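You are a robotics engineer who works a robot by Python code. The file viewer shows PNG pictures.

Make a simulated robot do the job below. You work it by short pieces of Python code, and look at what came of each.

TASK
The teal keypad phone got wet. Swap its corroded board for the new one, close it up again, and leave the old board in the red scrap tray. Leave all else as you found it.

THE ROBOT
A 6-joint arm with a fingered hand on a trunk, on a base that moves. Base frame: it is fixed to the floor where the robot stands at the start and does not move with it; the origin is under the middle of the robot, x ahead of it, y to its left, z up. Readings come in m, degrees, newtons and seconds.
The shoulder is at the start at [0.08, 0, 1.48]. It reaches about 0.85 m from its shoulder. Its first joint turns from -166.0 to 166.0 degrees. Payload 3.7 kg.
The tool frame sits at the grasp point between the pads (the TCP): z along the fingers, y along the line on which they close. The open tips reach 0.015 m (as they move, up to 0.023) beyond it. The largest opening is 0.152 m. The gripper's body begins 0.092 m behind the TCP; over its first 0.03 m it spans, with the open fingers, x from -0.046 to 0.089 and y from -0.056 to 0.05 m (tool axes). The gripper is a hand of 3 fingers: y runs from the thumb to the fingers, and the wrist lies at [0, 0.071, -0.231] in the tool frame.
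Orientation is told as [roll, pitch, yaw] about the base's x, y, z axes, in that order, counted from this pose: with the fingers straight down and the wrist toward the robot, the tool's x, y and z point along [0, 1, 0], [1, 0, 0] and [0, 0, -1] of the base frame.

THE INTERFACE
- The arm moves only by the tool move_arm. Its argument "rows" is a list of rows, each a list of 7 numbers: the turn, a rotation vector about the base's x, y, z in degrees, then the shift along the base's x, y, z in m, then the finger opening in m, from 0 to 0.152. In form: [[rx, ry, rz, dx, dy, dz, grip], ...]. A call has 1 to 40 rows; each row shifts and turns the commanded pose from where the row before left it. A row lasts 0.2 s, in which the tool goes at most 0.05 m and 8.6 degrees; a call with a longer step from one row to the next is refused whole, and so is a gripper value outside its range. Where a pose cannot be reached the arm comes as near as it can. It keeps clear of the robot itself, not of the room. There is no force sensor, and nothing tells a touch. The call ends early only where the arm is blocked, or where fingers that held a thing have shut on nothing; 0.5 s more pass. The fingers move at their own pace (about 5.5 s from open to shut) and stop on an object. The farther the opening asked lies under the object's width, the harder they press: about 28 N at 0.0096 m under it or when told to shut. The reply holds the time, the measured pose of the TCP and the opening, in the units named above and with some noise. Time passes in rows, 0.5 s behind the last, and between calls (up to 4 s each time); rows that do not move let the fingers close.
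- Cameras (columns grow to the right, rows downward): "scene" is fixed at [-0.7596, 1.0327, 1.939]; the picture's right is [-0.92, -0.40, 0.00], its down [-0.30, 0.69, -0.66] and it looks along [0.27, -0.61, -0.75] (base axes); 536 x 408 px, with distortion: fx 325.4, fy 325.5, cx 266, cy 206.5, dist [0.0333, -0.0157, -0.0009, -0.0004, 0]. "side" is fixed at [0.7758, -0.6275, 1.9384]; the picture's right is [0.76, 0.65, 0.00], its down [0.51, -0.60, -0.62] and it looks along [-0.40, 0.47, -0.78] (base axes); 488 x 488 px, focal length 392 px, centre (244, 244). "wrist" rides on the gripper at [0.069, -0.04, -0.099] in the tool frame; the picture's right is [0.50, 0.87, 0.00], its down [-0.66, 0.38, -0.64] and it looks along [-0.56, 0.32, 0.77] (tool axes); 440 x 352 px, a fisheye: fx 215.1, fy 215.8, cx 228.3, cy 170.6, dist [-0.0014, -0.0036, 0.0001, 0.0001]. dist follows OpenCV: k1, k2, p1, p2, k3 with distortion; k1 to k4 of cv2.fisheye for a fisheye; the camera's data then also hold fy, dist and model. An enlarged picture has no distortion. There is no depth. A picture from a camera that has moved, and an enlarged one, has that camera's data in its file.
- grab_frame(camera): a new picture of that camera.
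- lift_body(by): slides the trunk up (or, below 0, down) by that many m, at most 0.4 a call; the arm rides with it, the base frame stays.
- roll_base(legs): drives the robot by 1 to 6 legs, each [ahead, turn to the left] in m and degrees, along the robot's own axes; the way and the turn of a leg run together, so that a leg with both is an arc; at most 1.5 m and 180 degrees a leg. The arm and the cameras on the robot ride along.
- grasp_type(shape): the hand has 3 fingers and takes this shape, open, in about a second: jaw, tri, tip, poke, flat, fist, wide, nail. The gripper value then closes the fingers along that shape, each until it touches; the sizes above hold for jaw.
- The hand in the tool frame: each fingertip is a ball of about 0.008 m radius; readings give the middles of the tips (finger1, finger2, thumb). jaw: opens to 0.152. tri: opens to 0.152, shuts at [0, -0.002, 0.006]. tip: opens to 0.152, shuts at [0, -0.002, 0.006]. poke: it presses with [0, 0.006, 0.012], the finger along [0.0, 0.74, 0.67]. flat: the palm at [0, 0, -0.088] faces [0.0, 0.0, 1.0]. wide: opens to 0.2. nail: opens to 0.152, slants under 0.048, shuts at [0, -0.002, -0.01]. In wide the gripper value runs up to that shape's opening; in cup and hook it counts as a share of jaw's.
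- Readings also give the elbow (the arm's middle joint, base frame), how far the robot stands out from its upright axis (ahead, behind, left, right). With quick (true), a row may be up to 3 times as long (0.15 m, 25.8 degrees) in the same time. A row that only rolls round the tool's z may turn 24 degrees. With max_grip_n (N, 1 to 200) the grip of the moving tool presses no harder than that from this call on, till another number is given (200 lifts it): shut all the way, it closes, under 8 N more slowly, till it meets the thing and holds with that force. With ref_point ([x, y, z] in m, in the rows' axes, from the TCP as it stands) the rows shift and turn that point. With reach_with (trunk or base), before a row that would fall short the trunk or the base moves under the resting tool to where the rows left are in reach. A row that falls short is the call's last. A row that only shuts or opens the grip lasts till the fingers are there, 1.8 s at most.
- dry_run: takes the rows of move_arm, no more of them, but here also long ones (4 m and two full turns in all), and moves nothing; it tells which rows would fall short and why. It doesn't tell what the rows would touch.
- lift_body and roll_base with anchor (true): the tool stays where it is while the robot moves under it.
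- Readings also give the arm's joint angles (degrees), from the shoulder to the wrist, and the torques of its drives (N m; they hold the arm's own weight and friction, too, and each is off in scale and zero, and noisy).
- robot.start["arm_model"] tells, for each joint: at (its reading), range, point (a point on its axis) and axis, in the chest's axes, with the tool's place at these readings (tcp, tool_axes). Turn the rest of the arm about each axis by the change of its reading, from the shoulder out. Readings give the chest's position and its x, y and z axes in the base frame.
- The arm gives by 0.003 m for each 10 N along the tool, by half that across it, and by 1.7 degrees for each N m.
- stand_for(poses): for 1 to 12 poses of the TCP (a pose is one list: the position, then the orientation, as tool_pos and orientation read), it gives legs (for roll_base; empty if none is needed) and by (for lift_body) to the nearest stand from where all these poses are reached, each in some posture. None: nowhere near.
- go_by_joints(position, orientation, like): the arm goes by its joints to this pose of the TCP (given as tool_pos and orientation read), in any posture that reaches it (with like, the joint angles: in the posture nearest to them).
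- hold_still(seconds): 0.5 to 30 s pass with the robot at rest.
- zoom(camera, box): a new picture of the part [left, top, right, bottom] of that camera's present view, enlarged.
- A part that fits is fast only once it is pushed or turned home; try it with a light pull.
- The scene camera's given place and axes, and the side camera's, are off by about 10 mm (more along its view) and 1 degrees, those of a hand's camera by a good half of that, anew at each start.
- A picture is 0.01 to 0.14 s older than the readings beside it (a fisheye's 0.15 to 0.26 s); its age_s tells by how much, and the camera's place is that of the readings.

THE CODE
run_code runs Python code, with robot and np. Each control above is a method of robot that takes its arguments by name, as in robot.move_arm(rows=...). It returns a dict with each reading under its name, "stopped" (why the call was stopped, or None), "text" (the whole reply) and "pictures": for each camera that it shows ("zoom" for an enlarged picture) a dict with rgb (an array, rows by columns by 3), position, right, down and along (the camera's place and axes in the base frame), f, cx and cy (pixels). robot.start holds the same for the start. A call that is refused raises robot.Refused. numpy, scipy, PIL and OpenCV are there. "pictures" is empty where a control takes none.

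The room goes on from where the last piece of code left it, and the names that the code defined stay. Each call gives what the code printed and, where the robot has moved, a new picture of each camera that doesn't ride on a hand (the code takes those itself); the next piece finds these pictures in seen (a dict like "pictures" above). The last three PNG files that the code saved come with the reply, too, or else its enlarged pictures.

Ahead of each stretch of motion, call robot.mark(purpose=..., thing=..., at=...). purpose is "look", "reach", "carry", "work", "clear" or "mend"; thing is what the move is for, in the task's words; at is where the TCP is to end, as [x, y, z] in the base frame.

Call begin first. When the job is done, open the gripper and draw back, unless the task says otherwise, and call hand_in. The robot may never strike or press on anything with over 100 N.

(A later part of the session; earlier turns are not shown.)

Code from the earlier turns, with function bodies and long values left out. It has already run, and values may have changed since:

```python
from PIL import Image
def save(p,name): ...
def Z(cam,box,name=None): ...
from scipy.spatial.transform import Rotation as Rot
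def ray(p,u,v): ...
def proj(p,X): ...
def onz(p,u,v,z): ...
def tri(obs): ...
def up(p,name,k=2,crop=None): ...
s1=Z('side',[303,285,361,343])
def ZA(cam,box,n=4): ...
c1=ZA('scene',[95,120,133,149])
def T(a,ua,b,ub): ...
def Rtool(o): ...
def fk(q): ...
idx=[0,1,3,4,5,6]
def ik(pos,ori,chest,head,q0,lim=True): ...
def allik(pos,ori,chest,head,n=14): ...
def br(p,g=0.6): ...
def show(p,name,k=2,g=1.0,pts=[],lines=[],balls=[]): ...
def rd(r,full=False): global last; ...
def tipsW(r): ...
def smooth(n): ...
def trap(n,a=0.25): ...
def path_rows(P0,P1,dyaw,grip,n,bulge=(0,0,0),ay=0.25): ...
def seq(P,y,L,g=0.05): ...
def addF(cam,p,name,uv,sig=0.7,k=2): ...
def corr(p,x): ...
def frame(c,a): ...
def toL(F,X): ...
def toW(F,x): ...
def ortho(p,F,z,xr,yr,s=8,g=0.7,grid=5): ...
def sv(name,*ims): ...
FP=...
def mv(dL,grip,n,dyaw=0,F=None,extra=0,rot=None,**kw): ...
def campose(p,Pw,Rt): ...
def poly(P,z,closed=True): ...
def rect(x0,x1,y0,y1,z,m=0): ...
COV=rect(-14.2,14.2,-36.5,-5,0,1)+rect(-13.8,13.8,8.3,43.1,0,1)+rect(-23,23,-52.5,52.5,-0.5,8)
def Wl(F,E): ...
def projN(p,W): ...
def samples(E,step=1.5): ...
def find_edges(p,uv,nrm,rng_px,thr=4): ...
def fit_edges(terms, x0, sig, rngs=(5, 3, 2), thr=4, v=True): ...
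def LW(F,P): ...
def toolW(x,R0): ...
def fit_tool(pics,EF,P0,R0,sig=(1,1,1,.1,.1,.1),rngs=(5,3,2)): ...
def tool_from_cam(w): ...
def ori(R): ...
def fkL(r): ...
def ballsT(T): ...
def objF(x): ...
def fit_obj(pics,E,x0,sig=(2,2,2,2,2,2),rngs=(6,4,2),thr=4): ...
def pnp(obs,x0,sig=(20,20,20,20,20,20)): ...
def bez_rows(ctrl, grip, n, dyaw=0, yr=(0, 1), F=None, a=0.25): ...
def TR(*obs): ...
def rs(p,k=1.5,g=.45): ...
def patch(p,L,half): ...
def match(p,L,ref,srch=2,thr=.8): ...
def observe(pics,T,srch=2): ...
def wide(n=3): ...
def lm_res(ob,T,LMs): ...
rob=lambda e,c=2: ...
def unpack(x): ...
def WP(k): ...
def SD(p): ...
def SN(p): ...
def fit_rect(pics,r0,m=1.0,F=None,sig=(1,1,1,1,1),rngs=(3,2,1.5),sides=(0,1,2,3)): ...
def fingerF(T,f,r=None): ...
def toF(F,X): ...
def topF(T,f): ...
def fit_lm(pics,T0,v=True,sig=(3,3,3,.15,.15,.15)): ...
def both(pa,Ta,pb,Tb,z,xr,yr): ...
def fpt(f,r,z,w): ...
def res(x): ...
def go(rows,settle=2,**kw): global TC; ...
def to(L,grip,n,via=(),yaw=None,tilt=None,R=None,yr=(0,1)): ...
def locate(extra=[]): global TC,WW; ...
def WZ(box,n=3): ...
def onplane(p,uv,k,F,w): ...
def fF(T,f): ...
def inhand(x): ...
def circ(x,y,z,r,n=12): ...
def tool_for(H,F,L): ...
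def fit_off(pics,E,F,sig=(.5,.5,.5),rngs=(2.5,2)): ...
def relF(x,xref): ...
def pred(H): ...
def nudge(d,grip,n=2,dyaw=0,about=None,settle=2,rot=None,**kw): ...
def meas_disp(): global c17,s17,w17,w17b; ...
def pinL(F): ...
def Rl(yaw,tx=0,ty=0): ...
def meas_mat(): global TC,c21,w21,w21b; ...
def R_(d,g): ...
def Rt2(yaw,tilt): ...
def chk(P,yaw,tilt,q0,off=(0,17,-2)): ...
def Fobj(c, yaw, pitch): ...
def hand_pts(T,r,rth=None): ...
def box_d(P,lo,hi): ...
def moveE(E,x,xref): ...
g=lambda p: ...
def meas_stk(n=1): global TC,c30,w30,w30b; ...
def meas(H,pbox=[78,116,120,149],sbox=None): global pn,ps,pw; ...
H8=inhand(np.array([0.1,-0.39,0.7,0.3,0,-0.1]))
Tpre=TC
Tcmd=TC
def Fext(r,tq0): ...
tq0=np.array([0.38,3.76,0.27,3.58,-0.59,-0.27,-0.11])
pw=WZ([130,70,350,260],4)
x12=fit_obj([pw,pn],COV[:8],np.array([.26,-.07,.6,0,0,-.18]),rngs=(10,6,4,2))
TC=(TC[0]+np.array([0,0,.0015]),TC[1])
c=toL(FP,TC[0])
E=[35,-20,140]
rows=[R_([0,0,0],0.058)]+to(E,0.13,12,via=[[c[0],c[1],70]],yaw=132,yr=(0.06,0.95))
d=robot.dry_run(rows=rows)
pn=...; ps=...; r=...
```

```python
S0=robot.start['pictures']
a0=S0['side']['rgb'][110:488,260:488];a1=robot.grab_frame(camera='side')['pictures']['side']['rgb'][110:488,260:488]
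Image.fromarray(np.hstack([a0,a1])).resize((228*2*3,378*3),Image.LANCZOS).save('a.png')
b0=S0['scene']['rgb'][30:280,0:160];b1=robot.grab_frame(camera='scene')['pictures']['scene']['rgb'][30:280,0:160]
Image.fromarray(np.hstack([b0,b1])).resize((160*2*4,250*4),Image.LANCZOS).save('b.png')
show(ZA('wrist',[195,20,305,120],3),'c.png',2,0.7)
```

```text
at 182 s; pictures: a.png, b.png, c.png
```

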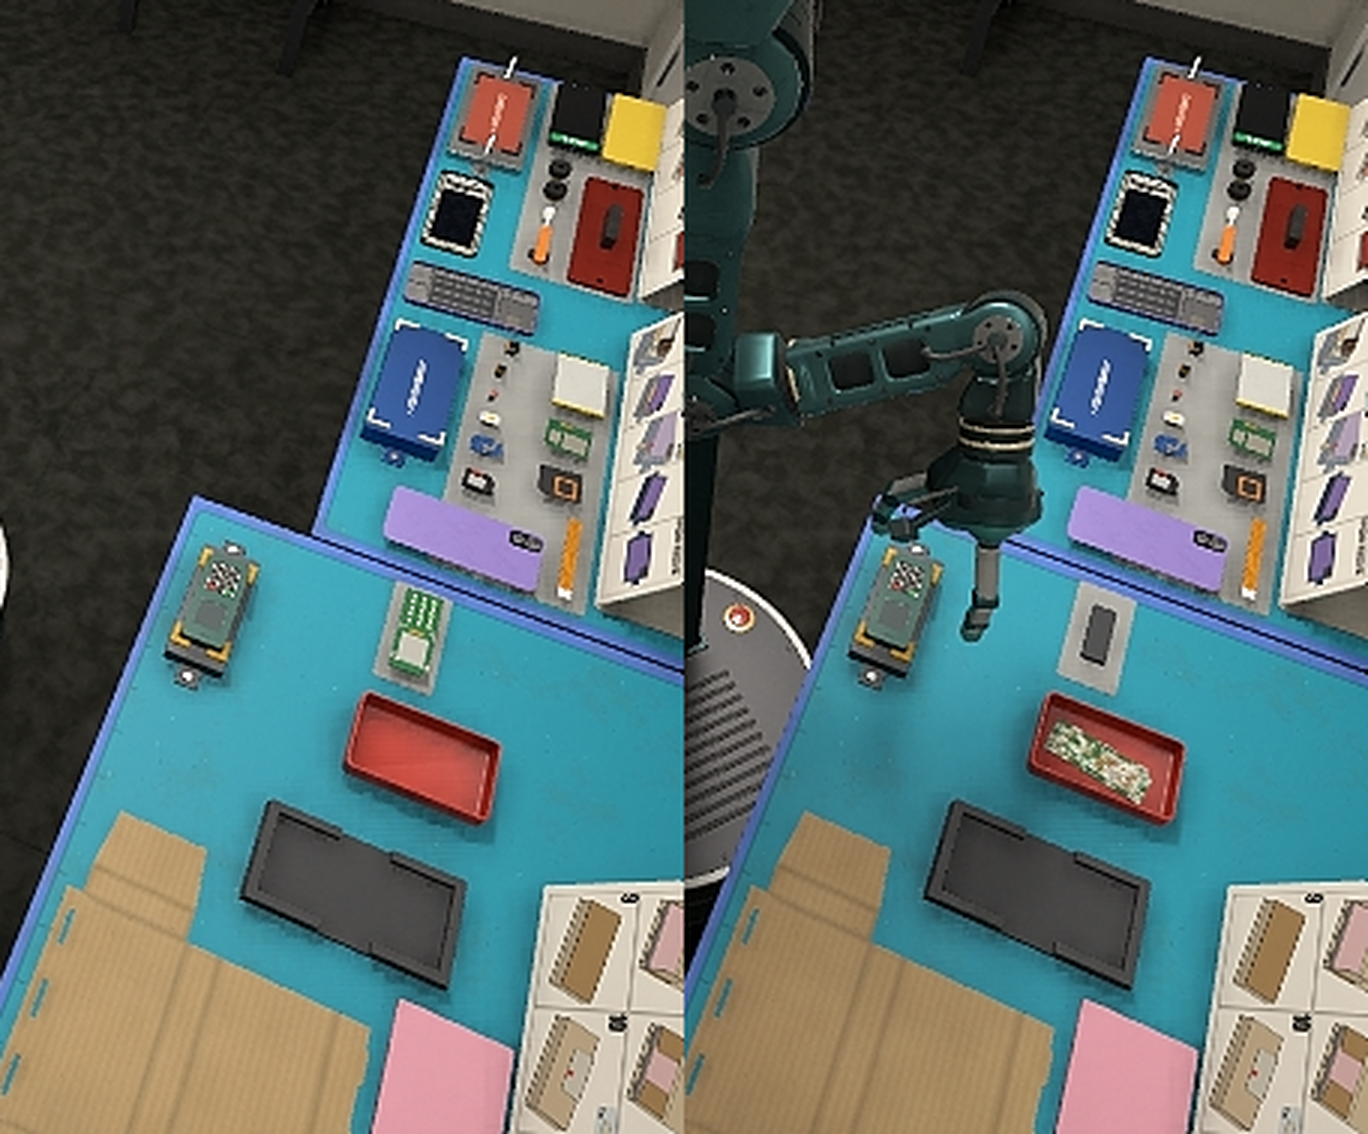

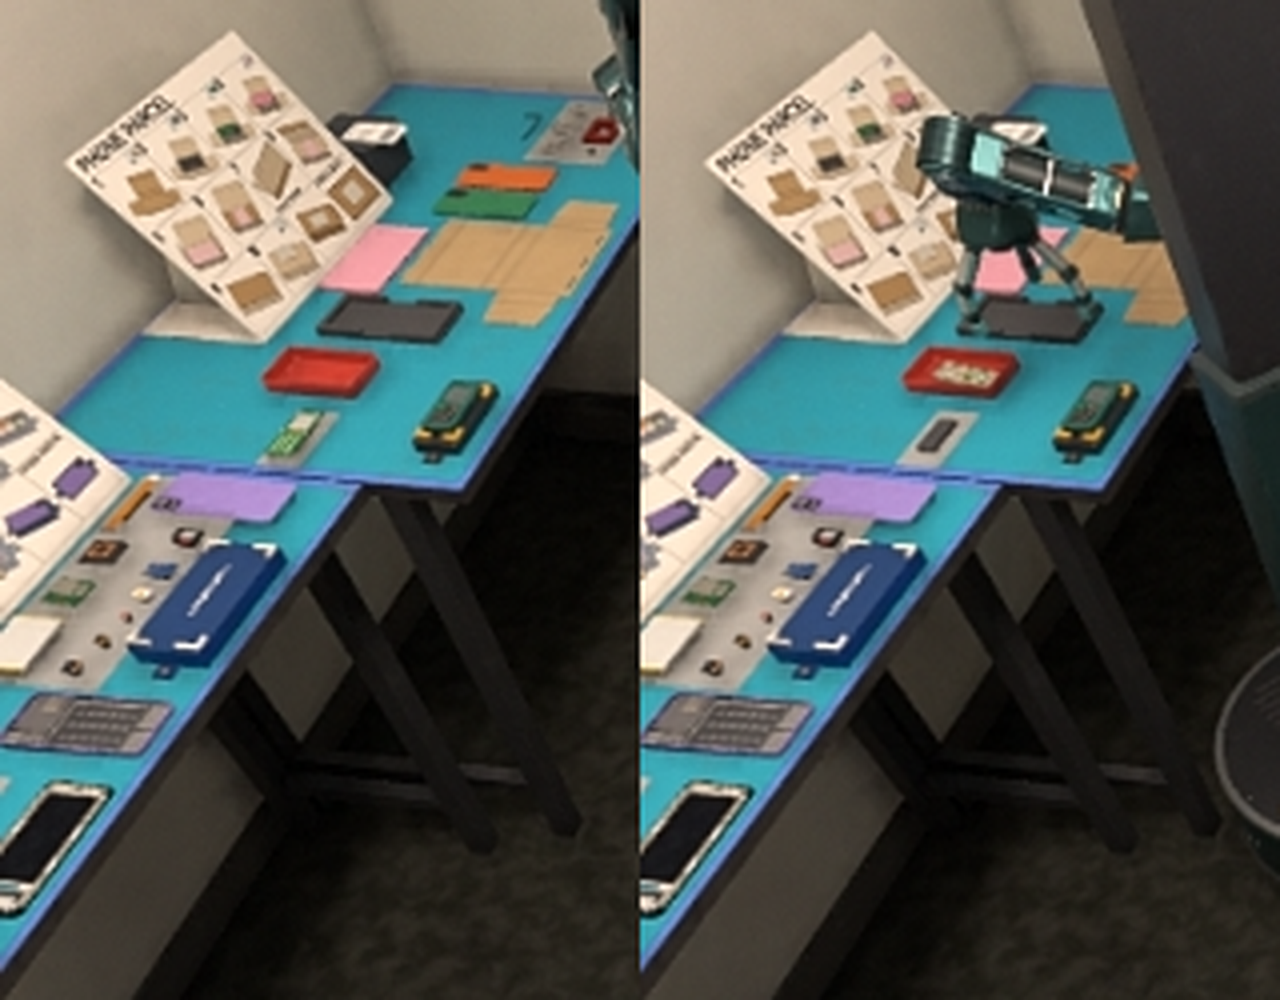

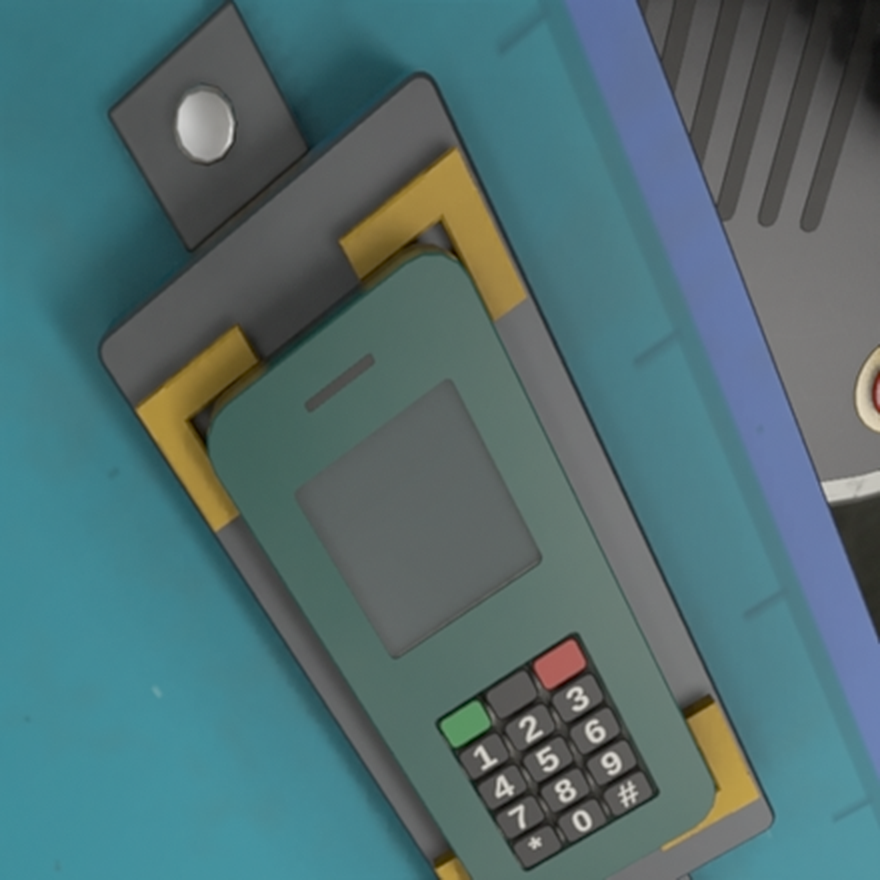

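Request:
hand_in()

```text
Handed in.
```

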